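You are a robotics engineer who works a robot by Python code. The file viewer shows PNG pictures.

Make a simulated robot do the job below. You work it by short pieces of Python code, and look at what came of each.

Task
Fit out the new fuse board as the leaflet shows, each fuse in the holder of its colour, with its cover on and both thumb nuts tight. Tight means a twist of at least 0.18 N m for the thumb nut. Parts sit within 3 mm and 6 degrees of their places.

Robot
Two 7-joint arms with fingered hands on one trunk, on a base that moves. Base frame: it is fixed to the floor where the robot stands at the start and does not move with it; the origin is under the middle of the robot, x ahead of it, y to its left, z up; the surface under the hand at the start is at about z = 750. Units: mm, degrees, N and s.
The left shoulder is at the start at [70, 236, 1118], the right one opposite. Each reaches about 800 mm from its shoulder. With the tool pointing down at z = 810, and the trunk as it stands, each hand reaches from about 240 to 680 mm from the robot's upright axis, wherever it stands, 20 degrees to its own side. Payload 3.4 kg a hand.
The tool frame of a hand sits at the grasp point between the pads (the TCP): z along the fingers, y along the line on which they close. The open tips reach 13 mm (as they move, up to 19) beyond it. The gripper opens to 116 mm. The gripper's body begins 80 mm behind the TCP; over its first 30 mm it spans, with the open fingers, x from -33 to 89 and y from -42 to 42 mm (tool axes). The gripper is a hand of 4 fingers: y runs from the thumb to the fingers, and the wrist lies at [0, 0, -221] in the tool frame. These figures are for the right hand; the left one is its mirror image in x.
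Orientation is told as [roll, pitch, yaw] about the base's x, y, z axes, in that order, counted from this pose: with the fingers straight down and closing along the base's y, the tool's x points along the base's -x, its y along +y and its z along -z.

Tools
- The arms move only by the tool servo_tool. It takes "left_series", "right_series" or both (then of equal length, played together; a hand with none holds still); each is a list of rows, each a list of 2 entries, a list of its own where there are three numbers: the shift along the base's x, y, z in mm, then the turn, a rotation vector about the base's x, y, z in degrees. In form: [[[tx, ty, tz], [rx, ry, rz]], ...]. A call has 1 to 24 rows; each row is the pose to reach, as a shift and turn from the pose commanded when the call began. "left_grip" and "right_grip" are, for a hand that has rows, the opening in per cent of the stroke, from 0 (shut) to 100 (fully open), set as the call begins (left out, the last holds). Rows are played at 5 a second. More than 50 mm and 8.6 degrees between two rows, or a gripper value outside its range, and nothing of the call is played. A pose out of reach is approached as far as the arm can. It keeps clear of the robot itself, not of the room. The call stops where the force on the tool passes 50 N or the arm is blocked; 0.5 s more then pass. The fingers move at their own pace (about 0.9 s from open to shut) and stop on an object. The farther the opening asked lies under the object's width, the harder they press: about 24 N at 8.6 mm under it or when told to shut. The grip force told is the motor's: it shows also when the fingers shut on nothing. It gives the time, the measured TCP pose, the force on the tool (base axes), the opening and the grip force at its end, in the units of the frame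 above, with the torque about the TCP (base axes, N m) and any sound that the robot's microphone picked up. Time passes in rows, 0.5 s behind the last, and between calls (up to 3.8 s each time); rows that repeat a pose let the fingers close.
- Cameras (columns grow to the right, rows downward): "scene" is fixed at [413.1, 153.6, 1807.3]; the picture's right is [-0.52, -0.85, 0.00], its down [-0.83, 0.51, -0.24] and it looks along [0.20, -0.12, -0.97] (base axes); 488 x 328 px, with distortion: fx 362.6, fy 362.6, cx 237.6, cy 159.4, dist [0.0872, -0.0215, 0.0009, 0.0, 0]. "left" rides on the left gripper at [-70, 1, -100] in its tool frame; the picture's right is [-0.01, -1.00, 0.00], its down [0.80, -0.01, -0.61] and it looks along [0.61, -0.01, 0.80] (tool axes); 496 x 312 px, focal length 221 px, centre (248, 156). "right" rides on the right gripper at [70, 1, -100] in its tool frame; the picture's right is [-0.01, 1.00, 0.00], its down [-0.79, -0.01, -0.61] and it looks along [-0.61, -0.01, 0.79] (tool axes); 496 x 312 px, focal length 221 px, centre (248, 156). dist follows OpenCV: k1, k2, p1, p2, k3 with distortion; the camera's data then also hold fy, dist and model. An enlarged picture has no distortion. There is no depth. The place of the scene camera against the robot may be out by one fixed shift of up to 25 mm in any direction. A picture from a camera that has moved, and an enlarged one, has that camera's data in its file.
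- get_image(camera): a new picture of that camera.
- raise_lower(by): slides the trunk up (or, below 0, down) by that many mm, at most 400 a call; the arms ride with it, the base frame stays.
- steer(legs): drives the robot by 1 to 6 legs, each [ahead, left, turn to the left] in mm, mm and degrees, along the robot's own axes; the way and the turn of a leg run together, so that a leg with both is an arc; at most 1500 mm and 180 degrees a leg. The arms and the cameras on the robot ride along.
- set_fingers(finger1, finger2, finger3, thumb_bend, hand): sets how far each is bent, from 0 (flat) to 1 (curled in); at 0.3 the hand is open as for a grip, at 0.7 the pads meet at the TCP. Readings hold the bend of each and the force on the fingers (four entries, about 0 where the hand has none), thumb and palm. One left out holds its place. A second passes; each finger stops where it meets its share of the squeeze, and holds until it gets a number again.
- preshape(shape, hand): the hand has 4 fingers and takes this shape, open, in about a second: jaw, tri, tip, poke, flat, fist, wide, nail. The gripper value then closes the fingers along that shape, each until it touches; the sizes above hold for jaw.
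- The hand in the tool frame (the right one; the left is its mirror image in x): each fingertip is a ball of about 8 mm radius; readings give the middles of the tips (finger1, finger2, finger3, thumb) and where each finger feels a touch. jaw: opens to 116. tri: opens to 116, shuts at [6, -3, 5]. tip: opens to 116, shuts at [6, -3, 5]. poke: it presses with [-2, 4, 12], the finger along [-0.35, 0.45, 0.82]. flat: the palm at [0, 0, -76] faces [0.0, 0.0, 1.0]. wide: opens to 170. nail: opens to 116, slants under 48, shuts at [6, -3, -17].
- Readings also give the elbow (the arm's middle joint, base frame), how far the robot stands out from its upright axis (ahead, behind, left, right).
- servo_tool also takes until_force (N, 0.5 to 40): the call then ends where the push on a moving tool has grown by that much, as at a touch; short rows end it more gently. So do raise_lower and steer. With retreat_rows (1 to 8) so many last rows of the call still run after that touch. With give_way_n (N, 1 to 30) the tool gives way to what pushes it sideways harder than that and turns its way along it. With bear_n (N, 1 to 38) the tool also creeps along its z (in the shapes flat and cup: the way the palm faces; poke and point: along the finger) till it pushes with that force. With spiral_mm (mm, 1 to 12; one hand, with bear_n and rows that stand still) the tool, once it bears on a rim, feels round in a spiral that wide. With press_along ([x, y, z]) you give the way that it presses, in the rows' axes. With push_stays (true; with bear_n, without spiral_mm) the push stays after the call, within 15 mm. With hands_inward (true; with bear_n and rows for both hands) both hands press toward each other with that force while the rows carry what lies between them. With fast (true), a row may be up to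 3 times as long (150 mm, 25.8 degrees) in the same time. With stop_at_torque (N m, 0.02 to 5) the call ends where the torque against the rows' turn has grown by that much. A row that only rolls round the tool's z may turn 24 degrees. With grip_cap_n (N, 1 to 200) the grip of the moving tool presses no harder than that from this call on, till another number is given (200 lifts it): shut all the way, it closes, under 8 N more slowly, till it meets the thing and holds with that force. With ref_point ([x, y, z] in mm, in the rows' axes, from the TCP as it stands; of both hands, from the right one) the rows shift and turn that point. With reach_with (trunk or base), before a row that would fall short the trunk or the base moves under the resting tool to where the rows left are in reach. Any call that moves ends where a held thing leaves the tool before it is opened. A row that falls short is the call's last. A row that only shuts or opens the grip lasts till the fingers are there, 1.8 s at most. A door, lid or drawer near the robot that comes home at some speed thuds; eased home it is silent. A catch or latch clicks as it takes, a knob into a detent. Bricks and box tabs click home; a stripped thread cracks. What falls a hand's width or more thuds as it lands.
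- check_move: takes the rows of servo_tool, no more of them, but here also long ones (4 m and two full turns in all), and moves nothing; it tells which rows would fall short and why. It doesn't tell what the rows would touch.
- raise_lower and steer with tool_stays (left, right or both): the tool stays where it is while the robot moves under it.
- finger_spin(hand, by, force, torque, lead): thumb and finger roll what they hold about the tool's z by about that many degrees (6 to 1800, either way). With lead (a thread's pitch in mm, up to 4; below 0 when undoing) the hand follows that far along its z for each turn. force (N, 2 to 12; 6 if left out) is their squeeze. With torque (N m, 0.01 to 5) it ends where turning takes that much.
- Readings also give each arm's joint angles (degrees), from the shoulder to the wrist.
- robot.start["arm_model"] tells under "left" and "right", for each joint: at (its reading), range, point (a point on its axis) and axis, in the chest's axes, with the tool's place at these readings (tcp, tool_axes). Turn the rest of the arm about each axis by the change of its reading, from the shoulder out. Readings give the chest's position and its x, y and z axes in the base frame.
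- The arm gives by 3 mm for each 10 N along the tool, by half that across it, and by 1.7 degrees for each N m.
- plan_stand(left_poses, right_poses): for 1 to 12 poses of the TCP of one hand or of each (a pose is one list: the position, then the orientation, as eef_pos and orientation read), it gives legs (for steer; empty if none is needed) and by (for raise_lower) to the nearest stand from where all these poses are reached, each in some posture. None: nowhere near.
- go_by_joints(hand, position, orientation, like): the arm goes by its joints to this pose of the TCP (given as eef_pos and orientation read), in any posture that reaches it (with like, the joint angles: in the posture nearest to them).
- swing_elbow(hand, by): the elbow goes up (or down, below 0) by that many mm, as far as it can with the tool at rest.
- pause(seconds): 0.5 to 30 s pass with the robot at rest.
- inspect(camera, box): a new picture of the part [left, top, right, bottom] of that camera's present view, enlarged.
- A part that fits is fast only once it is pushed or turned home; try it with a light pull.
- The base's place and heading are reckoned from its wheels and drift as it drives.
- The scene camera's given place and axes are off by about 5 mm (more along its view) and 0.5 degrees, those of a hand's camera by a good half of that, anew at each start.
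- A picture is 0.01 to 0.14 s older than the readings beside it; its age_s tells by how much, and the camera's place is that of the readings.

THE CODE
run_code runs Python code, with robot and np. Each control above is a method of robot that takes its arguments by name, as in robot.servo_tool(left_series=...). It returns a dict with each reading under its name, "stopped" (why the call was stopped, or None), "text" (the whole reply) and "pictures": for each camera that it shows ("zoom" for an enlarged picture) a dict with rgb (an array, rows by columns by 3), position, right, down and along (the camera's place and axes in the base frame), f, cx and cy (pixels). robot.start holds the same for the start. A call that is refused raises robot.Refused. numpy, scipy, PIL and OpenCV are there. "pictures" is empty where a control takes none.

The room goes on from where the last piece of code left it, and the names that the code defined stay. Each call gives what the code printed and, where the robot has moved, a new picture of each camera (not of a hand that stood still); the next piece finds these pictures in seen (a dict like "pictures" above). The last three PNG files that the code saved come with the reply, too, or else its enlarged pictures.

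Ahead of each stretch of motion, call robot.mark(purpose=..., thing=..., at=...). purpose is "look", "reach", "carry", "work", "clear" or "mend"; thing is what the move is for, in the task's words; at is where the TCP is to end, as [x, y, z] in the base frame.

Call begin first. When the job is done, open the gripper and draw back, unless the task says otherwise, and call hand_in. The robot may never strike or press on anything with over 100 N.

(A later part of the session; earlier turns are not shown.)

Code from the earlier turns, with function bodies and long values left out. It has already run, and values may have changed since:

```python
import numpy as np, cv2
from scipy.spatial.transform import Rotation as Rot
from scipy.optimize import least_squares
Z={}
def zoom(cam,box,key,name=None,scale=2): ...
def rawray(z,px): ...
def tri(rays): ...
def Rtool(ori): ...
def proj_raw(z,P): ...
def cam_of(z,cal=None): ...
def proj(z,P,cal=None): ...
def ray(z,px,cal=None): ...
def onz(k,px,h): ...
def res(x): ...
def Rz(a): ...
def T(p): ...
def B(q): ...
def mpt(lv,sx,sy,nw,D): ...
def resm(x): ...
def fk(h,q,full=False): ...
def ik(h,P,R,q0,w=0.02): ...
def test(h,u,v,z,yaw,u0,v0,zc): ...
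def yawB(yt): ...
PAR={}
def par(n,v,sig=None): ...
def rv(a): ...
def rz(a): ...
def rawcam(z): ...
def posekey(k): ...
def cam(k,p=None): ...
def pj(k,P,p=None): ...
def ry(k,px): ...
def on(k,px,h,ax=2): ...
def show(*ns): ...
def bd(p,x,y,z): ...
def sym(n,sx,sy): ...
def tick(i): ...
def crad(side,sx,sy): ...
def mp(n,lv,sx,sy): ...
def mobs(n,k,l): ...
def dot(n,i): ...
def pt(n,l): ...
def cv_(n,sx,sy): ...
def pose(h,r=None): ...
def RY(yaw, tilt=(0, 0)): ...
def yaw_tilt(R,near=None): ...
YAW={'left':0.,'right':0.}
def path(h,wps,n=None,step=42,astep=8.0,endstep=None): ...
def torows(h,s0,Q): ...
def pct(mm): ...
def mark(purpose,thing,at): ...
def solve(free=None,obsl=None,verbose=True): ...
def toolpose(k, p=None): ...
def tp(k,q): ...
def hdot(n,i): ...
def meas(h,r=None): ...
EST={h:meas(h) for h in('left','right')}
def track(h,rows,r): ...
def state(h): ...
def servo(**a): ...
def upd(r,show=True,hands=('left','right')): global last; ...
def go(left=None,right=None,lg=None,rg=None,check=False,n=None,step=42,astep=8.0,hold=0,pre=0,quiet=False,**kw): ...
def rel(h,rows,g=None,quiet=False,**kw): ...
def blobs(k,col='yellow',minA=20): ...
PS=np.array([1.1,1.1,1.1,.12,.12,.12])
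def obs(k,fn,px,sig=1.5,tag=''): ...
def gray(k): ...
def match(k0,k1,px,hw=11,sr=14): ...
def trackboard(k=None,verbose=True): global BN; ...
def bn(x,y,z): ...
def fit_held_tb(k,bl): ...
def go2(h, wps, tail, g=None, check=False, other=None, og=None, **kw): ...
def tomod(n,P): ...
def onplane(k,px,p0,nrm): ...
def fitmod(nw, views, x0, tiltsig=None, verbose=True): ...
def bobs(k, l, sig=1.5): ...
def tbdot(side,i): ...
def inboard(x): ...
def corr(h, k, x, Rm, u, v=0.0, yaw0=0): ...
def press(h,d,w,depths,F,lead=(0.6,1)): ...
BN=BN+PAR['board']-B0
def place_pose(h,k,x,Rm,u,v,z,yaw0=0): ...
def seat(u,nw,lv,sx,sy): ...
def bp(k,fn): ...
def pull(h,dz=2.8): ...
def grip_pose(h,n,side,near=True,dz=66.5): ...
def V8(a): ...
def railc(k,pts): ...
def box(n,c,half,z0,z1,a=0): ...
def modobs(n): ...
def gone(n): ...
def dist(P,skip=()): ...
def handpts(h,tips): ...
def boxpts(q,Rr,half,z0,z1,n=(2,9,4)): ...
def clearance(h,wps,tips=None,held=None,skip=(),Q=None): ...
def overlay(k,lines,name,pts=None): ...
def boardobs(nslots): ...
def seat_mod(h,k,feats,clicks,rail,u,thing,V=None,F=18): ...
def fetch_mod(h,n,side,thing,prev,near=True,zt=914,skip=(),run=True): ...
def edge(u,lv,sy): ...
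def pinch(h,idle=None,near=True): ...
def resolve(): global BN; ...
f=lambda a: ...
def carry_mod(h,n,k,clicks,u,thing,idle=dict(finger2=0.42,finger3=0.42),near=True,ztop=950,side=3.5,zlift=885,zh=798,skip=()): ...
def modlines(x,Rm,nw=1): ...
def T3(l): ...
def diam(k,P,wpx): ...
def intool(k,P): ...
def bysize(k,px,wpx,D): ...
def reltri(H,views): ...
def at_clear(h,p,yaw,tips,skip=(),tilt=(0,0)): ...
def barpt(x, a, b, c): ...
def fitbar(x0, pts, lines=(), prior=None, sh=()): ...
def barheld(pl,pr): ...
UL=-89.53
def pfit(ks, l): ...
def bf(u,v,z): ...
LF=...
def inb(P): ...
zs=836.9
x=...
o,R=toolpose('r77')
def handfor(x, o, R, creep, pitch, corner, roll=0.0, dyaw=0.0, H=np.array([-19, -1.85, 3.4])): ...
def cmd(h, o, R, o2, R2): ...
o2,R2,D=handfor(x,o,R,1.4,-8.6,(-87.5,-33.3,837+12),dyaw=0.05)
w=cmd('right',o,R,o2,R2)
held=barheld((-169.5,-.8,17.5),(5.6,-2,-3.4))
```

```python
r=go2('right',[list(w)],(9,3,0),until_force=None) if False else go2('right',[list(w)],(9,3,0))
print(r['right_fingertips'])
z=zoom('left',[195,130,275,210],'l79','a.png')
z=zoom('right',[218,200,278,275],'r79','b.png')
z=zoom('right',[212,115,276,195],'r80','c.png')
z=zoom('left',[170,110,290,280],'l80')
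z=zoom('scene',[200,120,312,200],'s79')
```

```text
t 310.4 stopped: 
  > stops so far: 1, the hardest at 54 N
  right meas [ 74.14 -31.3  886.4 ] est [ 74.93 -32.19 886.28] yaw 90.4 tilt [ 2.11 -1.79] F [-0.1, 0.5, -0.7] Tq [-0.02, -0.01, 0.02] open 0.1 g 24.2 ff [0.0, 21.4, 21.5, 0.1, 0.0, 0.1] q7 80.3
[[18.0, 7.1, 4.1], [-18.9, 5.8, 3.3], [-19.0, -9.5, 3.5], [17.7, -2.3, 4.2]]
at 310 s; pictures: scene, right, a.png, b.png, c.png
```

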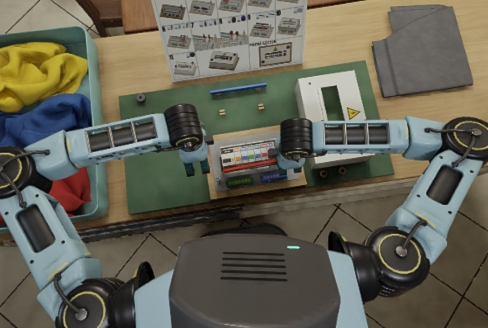

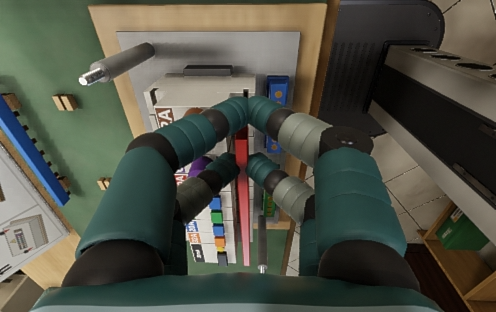

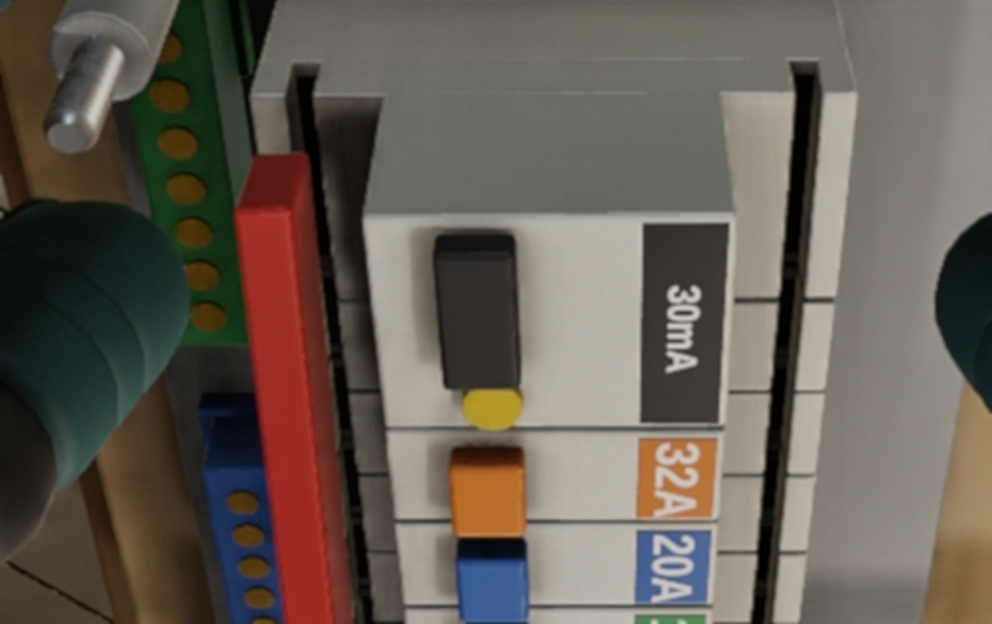

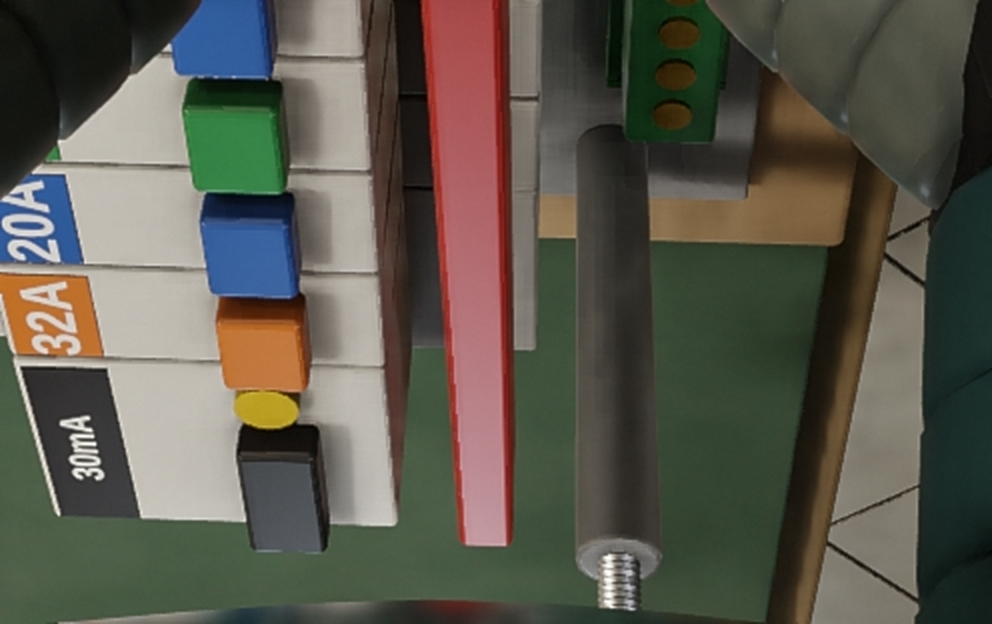

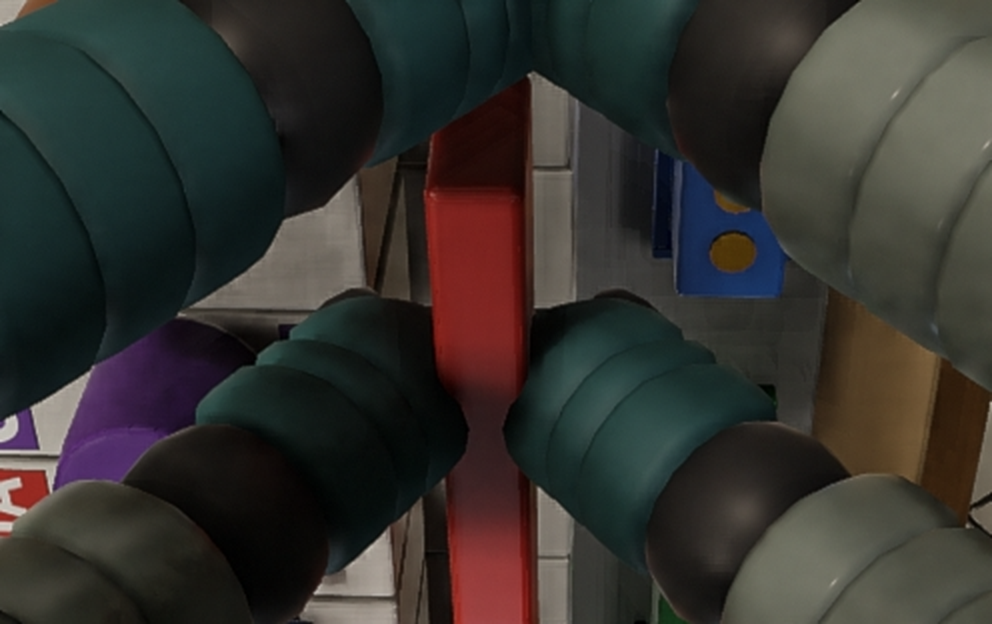

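```python
print([ (u,pj('r80',edge(u,'s',-1)({**PAR,'board':BN})).round()) for u in (72,54,36,18,0)])
pfit(['r79'],[('r79',edge(UL,'s',-1),(535,349),1.5),('r79',edge(UL,'n',1),(58,515),1.5),('r79',edge(UL,'n',-1),(396,526),1.5),('r79',edge(-54,'s',-1),(538,191),2),('r79',edge(-36,'s',-1),(538,99),2),('r80',edge(54,'s',-1),(571,168),2),('r80',edge(0,'s',-1),(569,557),2)])
x=fitbar(np.array([-4,-30,875,0,-8,0.]),
 [('l77',(-1,-1,0),(236,209),1.5),('l77',(-1,1,0),(294,209),1.5),('l77',(-1,-1,14),(254,155),1.5),('l77',(-1,1,14),(308,154),1.5),
  ('r80',(1,1,0),(425,189),2),('r80',(1,-1,0),(524,189),2),('r79',(-1,1,0),(460,545),1.5),('r79',(-1,-1,0),(512,545),1.5)],
 [('r79',(1,0),(422,5),1.5),('r80',(1,0),(452,615),2),('r80',(-1,14),(531,130),2),('r80',(-1,14),(535,615),2),('r79',(-1,14),(514,300),2),('l77',(-1,0),(281,620),1.5),('l77',(1,14),(353,620),1.5)])
o,R=toolpose('r79');print(o,yaw_tilt(R,90))
print('in tool: ends',R.T@(barpt(x,-1,0,0)-o),R.T@(barpt(x,1,0,0)-o),'rot',Rot.from_matrix(RY(90)@R.T@rv(x[3:])).as_rotvec(degrees=True))
print('board: left tooth tip',inb(barpt(x,-.92,0,22)),'corner',inb(barpt(x,-1,0,14)),'right',inb(barpt(x,1,0,22)))
for k,n in(('r79','a.png'),('l79','b.png')):
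    if k=='l79':Z['l79x']={**Z['l77'],'rgb':Z['l79']['rgb']};k='l79x'
    overlay(k,[[barpt(x,-1,-1,0),barpt(x,1,-1,0),barpt(x,1,1,0),barpt(x,-1,1,0),barpt(x,-1,-1,0)],[bn(-89.5,-35.2,836.9),bn(89.5,-35.2,836.9)],[bn(-89.5,-31.4,836.9),bn(89.5,-31.4,836.9)]],n)
```

```text
[(72, array([[569.,  10.]])), (54, array([[567., 172.]])), (36, array([[565., 316.]])), (18, array([[564., 445.]])), (0, array([[563., 560.]]))]
pose_right_521.3_-110.3_986.5 [ 0.26  0.33  0.36 -0.05  0.13 -0.17] res [ 0.4  0.9 -0.5 -0.3  0.4 -0.1 -0.5 -0.3 -0.1 -0.3  0.4  0.4 -0.4 -0.4]
bar [ -7.48 -30.69 876.36  -0.08  -8.03   0.33] +- [0.09 0.06 0.1  0.39 0.08 0.05]
 res [-0.1  0.2 -2.   0.2  1.2 -0.5 -0.2  0.2  0.3 -0.3 -1.4  0.4 -0.1 -0.7 -1.4  0.5 -0.5 -1.5  0.6 -0.9  1.3  1.6 -2.1]
[ 73.96 -32.07 884.75] (np.float64(90.26549932008487), array([ 2.13, -1.85]))
in tool: ends [-169.16   -0.99   15.25] [ 5.82 -2.01 -3.65] rot [-2.21 -6.17  0.22]
board: left tooth tip [-81.13 -33.83 843.27] corner [-89.22 -33.81 850.21] right [ 86.17 -33.82 866.87]
at 310 s; pictures: a.png, b.png
```

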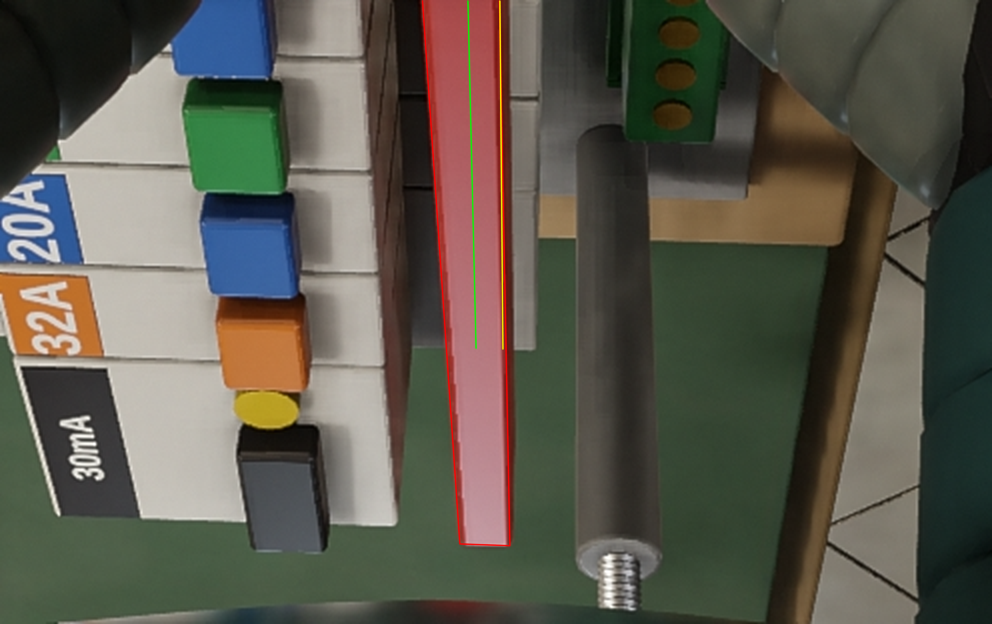

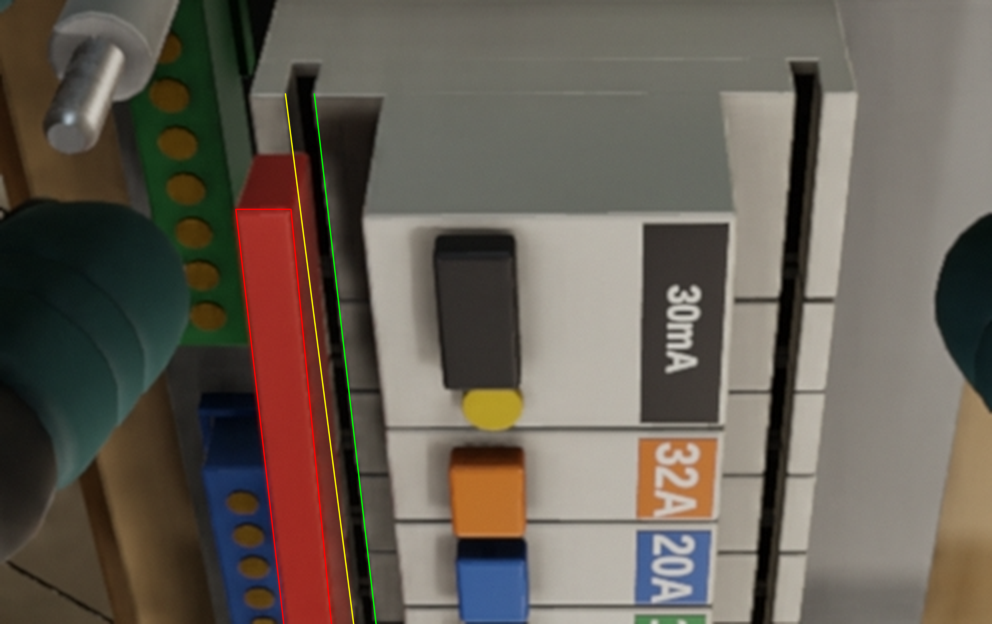

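```python
r=rel('right',[(0.3,0.55,-1.0,0,0,-0.1),(0.3,0.55,-3.2,0,0,-0.6),(0.3,0.55,-5.4,0,0,-1.1),(0.3,0.55,-6.8,0,0,-1.4)],until_force=5)
print(r['right_fingertips'])
z=zoom('left',[195,130,275,210],'l81','a.png')
z=zoom('right',[218,200,278,275],'r81','b.png')
z=zoom('right',[212,115,276,195],'r82','c.png')
```

```text
t 311.7 stopped: 
  > stops so far: 1, the hardest at 54 N
  right meas [ 75.6  -30.12 879.3 ] est [ 75.34 -31.18 879.42] yaw 90.5 tilt [ 2.13 -3.18] F [-0.4, 0.1, -0.4] Tq [-0.02, -0.01, 0.0] open 0.1 g 23.9 ff [0.0, 21.5, 21.4, 0.1, 0.0, 0.1] q7 80.6
[[18.0, 7.1, 4.1], [-18.9, 5.8, 3.3], [-19.0, -9.5, 3.5], [17.7, -2.3, 4.2]]
at 312 s; pictures: scene, right, a.png, b.png, c.png
```

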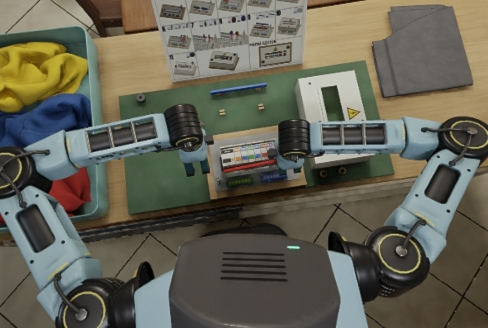

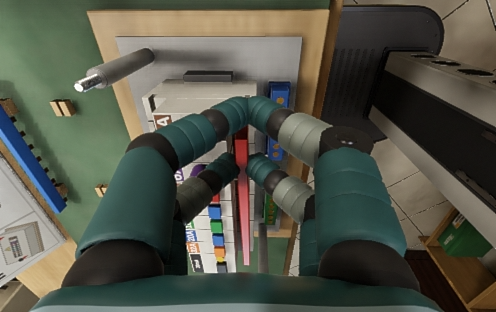

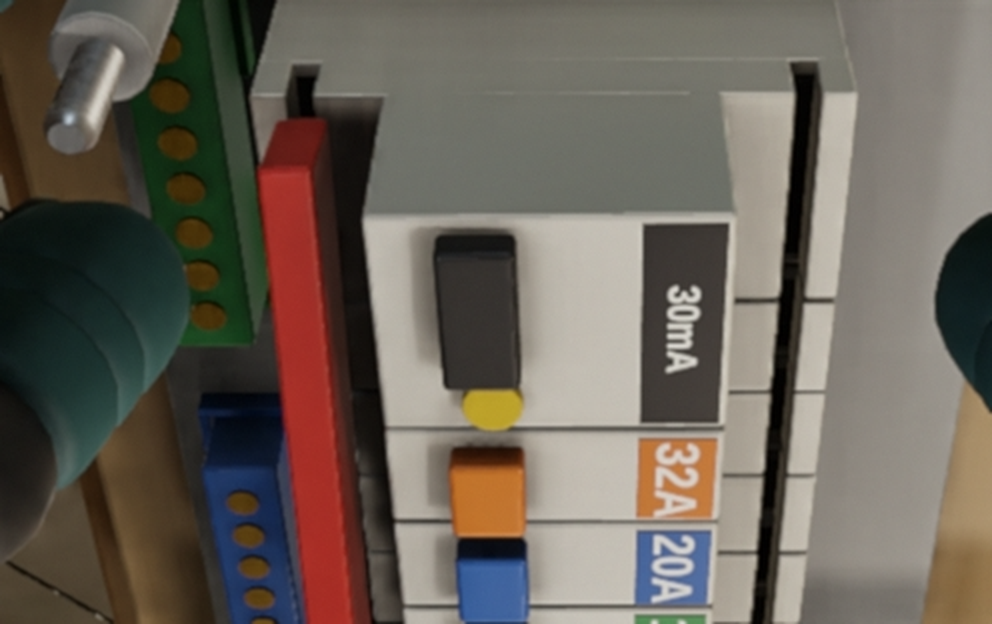

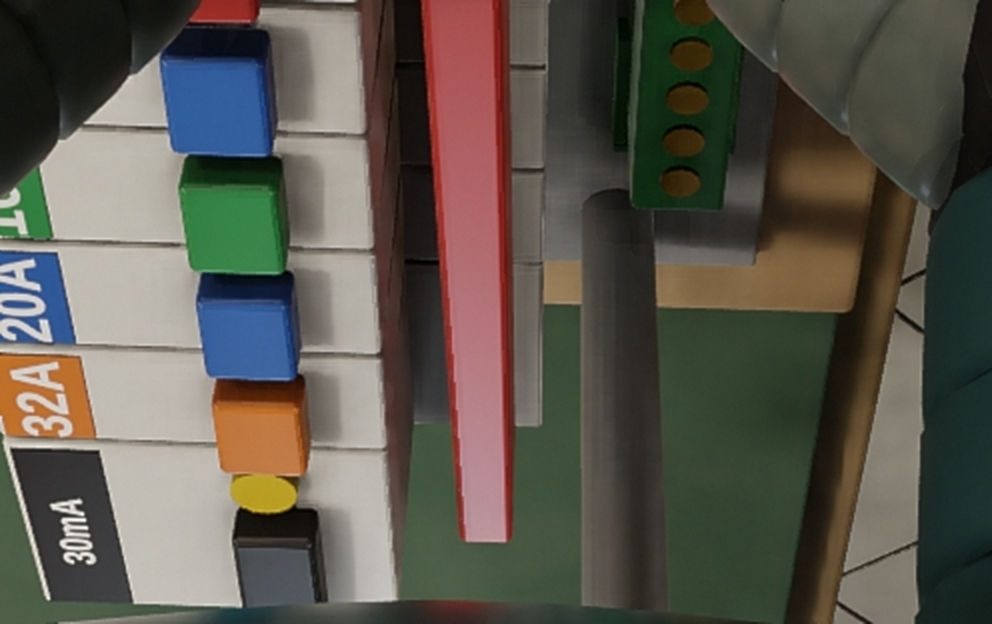

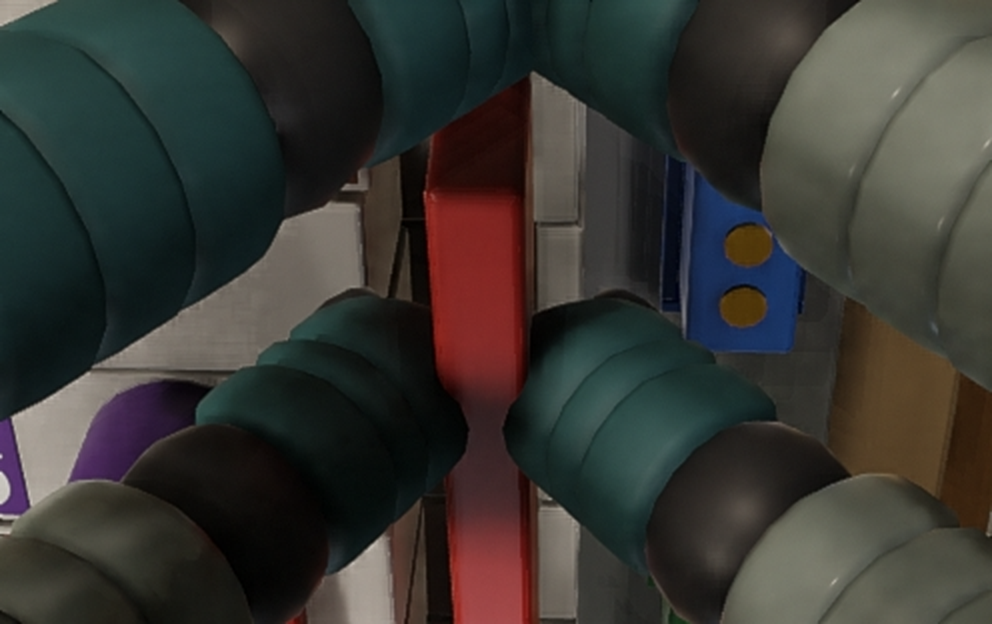

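```python
pfit(['r81'],[('r81',edge(UL,'s',-1),(541,426),1.5),('r81',edge(UL,'n',1),(48,600),2.5),('r81',edge(-54,'s',-1),(543,264),2),('r81',edge(-36,'s',-1),(544,170),2),('r81',edge(-18,'s',-1),(546,67),2),('r81',edge(-54,'n',-1),(385,449),2),('r81',edge(-36,'n',-1),(380,354),2),('r81',edge(0,'n',-1),(364,134),2),('r82',edge(54,'s',-1),(582,224),2),('r82',edge(18,'s',-1),(578,505),2)])
x=fitbar(np.array([-4,-30,875,0,-8,0.]),
 [('l77',(-1,-1,0),(259,167),1.5),('l77',(-1,1,0),(313,167),1.5),('l77',(-1,-1,14),(275,120),1.5),('l77',(-1,1,14),(326,119),1.5),
  ('r82',(1,1,0),(425,190),2),('r82',(1,-1,0),(524,190),2),('r81',(-1,1,0),(460,541),1.5),('r81',(-1,-1,0),(512,541),1.5)],
 [('r81',(1,0),(422,5),1.5),('r82',(1,0),(452,615),2),('r82',(-1,14),(531,130),2),('r82',(-1,14),(535,615),2),('r81',(-1,14),(514,300),2),('l77',(-1,0),(303,620),1.5),('l77',(1,14),(371,620),1.5)])
o,R=toolpose('r81');print(o,yaw_tilt(R,90))
print('in tool: ends',R.T@(barpt(x,-1,0,0)-o),R.T@(barpt(x,1,0,0)-o),'rot',Rot.from_matrix(RY(90)@R.T@rv(x[3:])).as_rotvec(degrees=True))
print('board: left tooth tip',inb(barpt(x,-.92,0,22)),'corner',inb(barpt(x,-1,0,14)),'right',inb(barpt(x,1,0,22)))
z=zoom('scene',[214,140,284,180],'s81','a.png')
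z=zoom('left',[205,135,235,165],'l82','b.png')
```

```text
pose_right_525.2_-110.8_982.3 [ 0.47 -2.36  0.05 -0.04  0.01  0.03] res [-0.6  0.6 -0.2 -0.7 -0.1 -0.2  0.1 -0.2 -0.1 -0.2  0.6  0.2  0.   0.6  0.7  0.5 -0.1  0.6 -0.3 -1.6]
bar [ -6.11 -29.68 867.74  -0.01  -9.44   0.46] +- [0.09 0.06 0.11 0.4  0.08 0.05]
 res [-0.4  0.2 -1.3  0.2  1.1 -0.5  0.2  0.1  0.4 -0.3 -1.7  0.4  0.1 -0.7 -1.3  0.5 -0.7 -1.6  0.8 -0.9  1.3  1.4 -2.6]
[ 75.51 -30.94 878.69] (np.float64(90.40527682445509), array([ 2.23, -3.19]))
in tool: ends [-169.57   -0.96   15.96] [ 5.39 -2.05 -3.1 ] rot [-2.24 -6.23  0.23]
board: left tooth tip [-78.92 -32.97 832.76] corner [-87.17 -32.98 839.5 ] right [ 87.76 -32.6  860.47]
at 312 s; pictures: a.png, b.png
```

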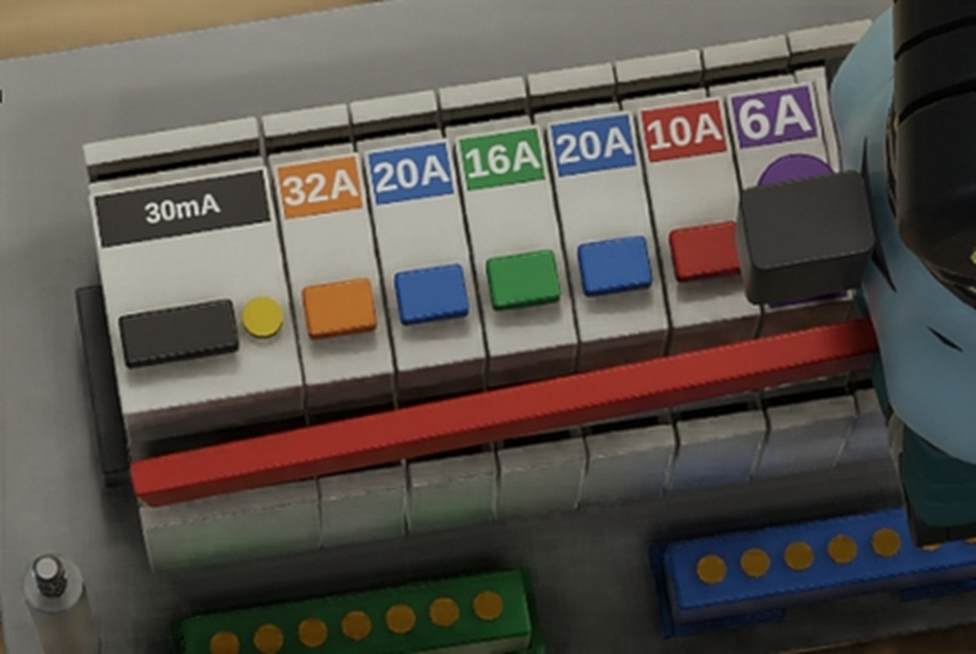

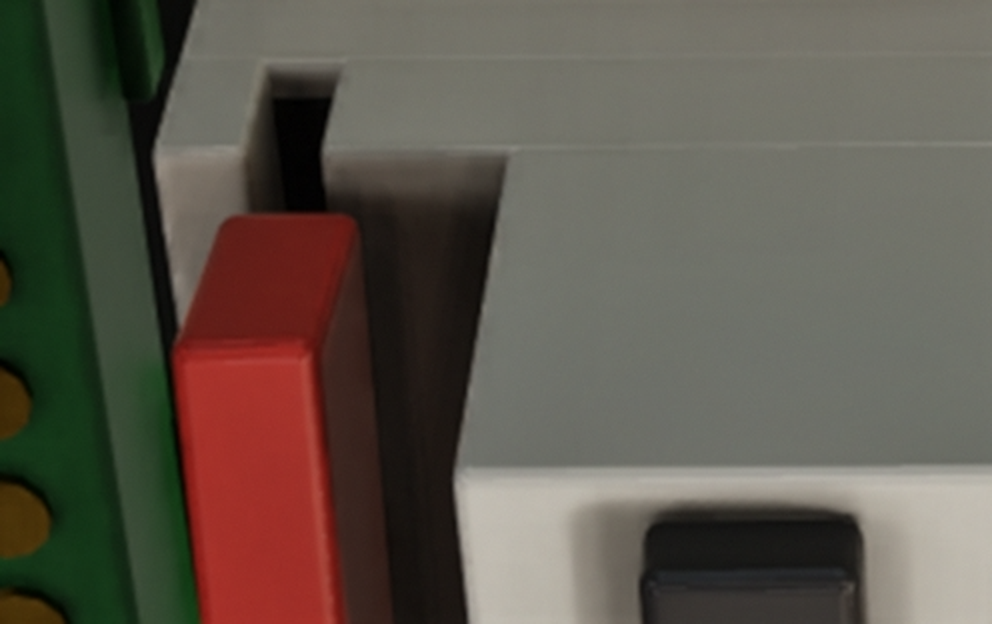

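```python
r=rel('right',[(-0.4,0.2,-0.6,0,0,-0.3),(-0.8,0.5,-1.1,0,0,-0.55),(-0.8,0.5,-1.1,0,0,-0.55)],g=3.4,until_force=5)
print(r['right_fingertips'])
z=zoom('left',[195,130,275,210],'l83','a.png')
z=zoom('right',[218,200,278,275],'r83','b.png')
z=zoom('right',[212,115,276,195],'r84','c.png')
```

```text
t 313.0 stopped: 
  > stops so far: 1, the hardest at 54 N
  right meas [ 73.87 -31.41 878.2 ] est [ 74.34 -30.9  878.29] yaw 90.4 tilt [ 2.03 -3.79] F [-0.8, -0.3, 0.4] Tq [0.0, -0.01, -0.01] open 3.8 g 0.2 ff [0.1, 0.6, 0.6, 0.0, 0.1, 0.0] q7 81.0
[[18.9, 10.0, 4.3], [-18.4, 10.6, 5.4], [-19.5, -11.0, 5.0], [18.3, -10.7, 5.5]]
at 313 s; pictures: scene, right, a.png, b.png, c.png
```

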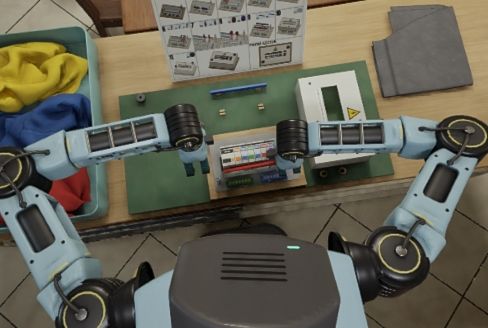

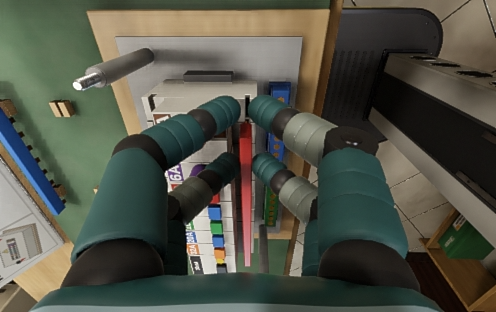

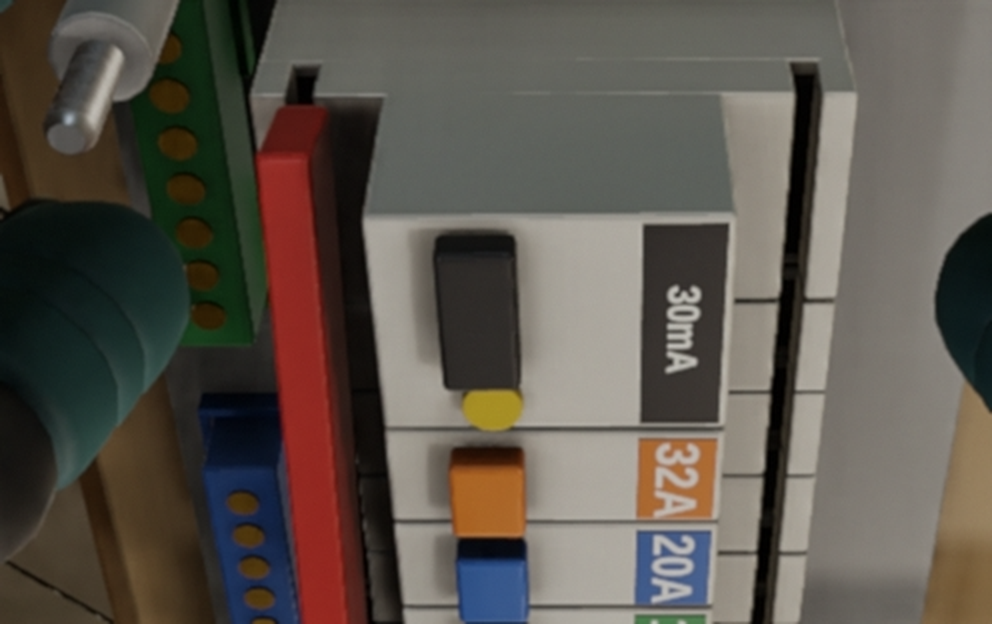

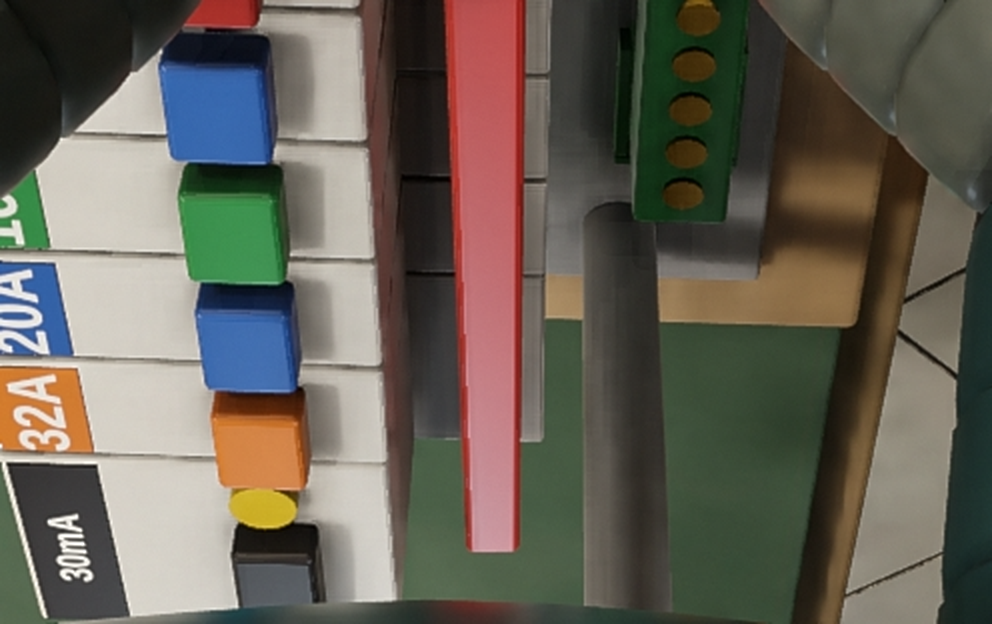

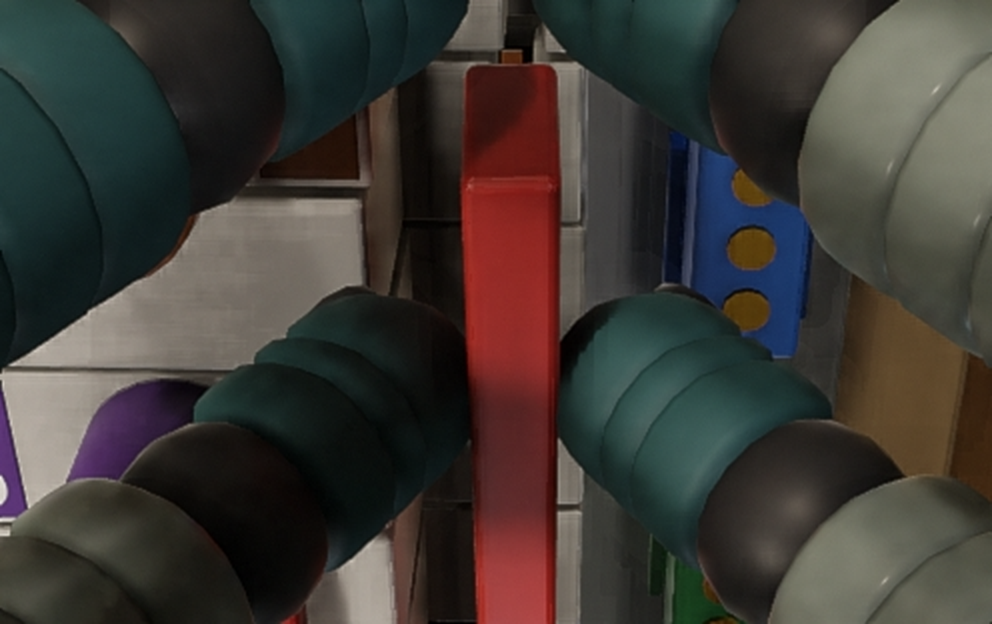

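```python
pfit(['r83'],[('r83',edge(UL,'s',-1),(542,441),1.5),('r83',edge(UL,'n',1),(44,617),2.5),('r83',edge(-54,'s',-1),(545,276),2),('r83',edge(-36,'s',-1),(546,180),2),('r83',edge(-18,'s',-1),(548,77),2),('r83',edge(-54,'n',-1),(385,462),2),('r83',edge(-36,'n',-1),(381,365),2),('r83',edge(0,'n',-1),(365,141),2),('r84',edge(54,'s',-1),(584,224),2),('r84',edge(18,'s',-1),(581,508),2)])
x=fitbar(np.array([-4,-30,875,0,-8,0.]),
 [('l77',(-1,-1,0),(257,153),1.5),('l77',(-1,1,0),(310,153),1.5),('l77',(-1,-1,14),(277,107),1.5),('l77',(-1,1,14),(327,106),1.5),
  ('r84',(1,1,0),(461,179),2),('r84',(1,-1,0),(560,179),2),('r84',(1,1,14),(466,65),2),('r84',(1,-1,14),(556,64),2),('r83',(-1,1,0),(468,551),1.5),('r83',(-1,-1,0),(520,551),1.5)],
 [('r83',(1,0),(445,5),1.5),('r84',(1,0),(477,615),2),('r84',(-1,0),(557,615),2),('r83',(-1,0),(525,5),2),('l77',(-1,0),(299,620),1.5),('l77',(1,14),(367,620),1.5)])
o,R=toolpose('r83');print(o,yaw_tilt(R,90))
print('board: left tooth tip',inb(barpt(x,-.92,0,22)),'corner',inb(barpt(x,-1,0,14)),'right',inb(barpt(x,1,0,22)),'top right',inb(barpt(x,1,0,0)))
z=zoom('right',[234,100,262,128],'r85','a.png')
```

```text
pose_right_525.2_-109.1_982.7 [-0.15 -1.28 -0.23  0.07 -0.04  0.02] res [-0.3  0.5 -0.2 -0.6 -0.3 -0.3  0.  -0.2 -0.1 -1.1  0.8  0.4 -0.2  0.8  0.7  0.4  0.2  0.7 -0.7 -1.1]
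bar [ -7.11 -31.07 866.01   2.64  -9.28   0.15] +- [0.09 0.05 0.11 0.38 0.08 0.04]
 res [-1.5 -0.2 -2.1  0.7  0.6 -1.1  0.1  0.4  1.3  0.6 -1.1  0.3  0.6 -0.6 -1.  -0.4 -1.2 -0.2 -2.5 -0.5 -1.1 -1.   2.1  1.2 -0.1 -2.2]
[ 74.52 -30.64 878.07] (np.float64(90.42968332254793), array([ 2.17, -3.85]))
board: left tooth tip [-80.02 -32.61 831.26] corner [-88.26 -32.93 838.01] right [ 86.73 -33.79 858.51] top right [ 83.18 -34.78 880.2 ]
at 313 s; pictures: a.png
```

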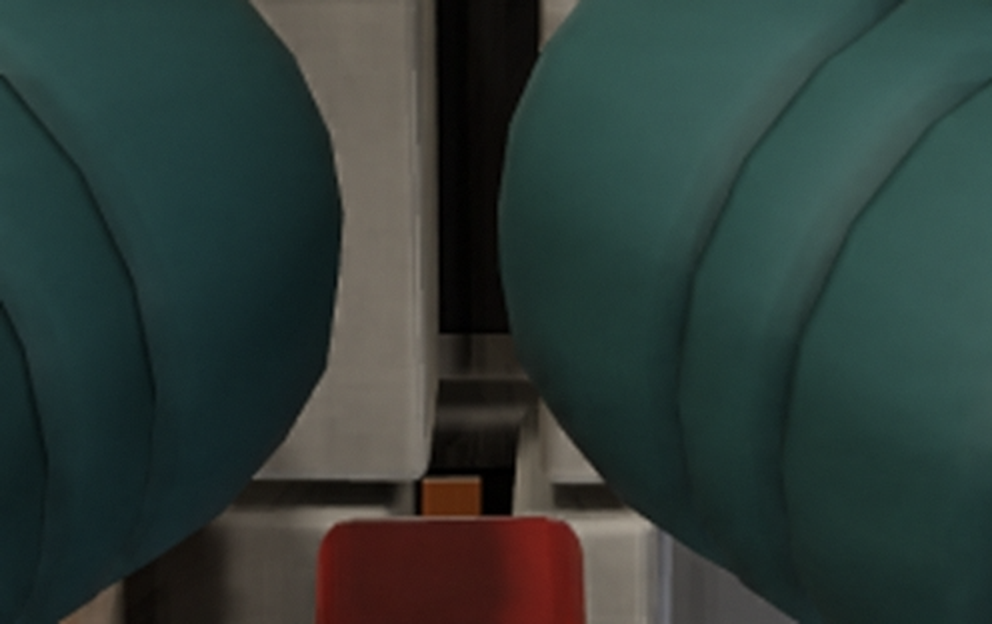

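```python
r=rel('right',[(0.3,0.8,-0.3)],quiet=True)
print(r['right_finger forces'])
r=rel('right',[(0,0,0)],g=6.8)
print(r['right_fingertips'])
z=zoom('left',[185,120,285,260],'l86','a.png')
z=zoom('right',[200,80,296,280],'r86','b.png')
z=zoom('scene',[214,135,294,185],'s86','c.png')
```

```text
[0.0, 1.3, 2.0, 0.1, 0.1, 0.0]
t 314.7 stopped: 
  > stops so far: 1, the hardest at 54 N
  right meas [ 75.77 -30.27 877.9 ] est [ 75.2  -30.2  878.03] yaw 90.5 tilt [ 2.03 -3.78] F [0.9, 0.2, -0.3] Tq [-0.01, -0.05, -0.02] open 7.1 g 0.1 ff [0.0, 0.5, 0.5, 0.0, 0.0, 0.0] q7 80.8
[[18.5, 11.7, 5.0], [-18.4, 10.8, 4.2], [-19.4, -11.1, 3.6], [17.6, -11.4, 4.3]]
at 315 s; pictures: scene, right, a.png, b.png, c.png
```

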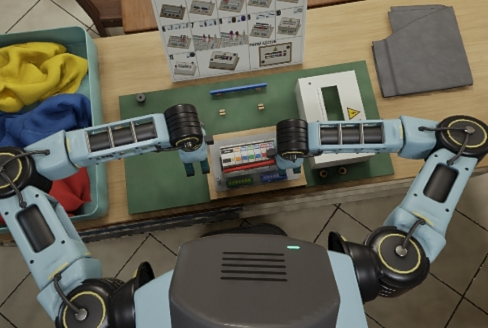

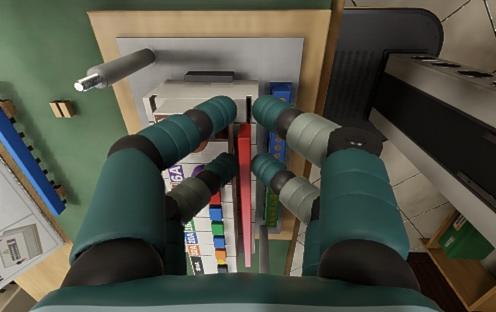

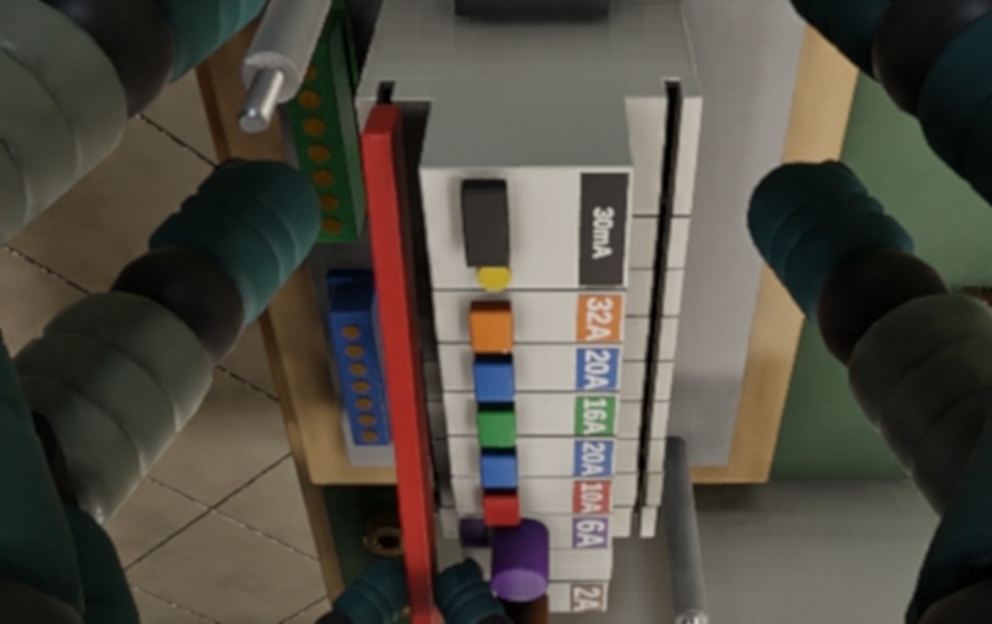

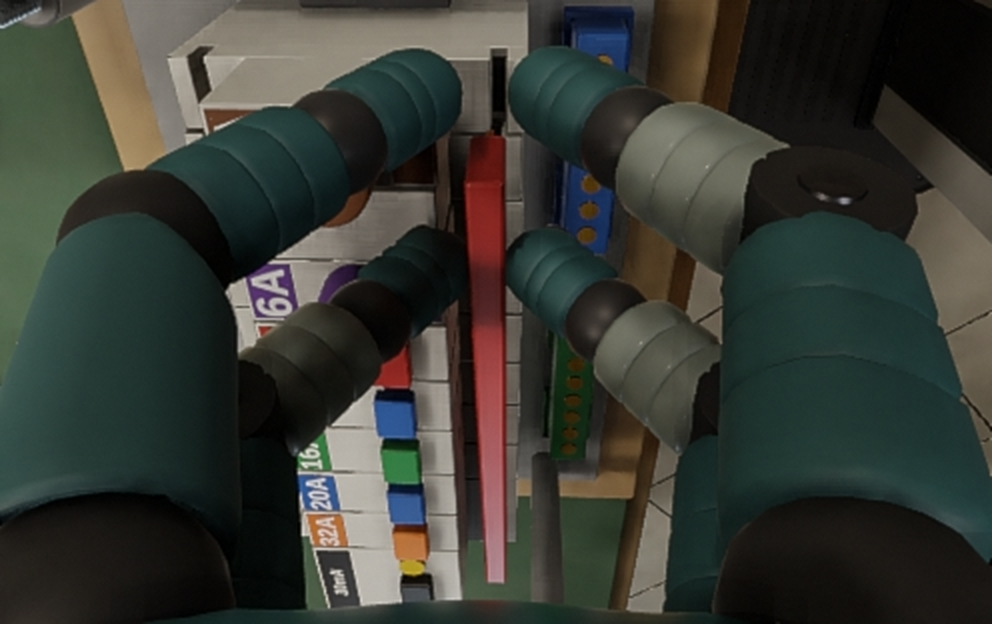

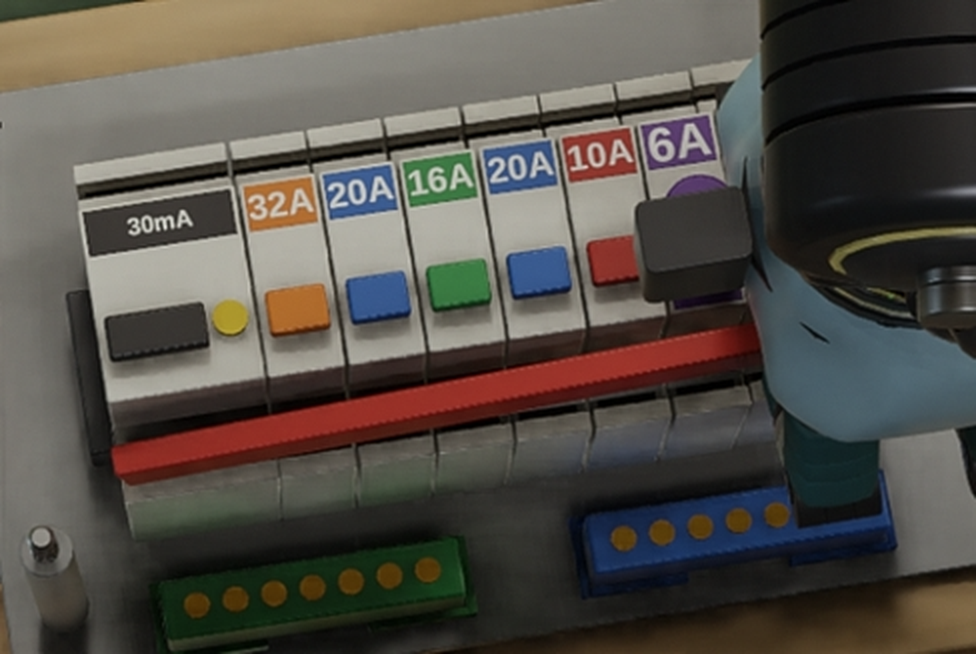

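```python
z=zoom('left',[195,130,275,210],'l87','a.png')
z=zoom('right',[218,200,278,275],'r87','b.png')
z=zoom('right',[212,90,276,170],'r88','c.png')
```

```text
at 315 s; pictures: a.png, b.png, c.png
```

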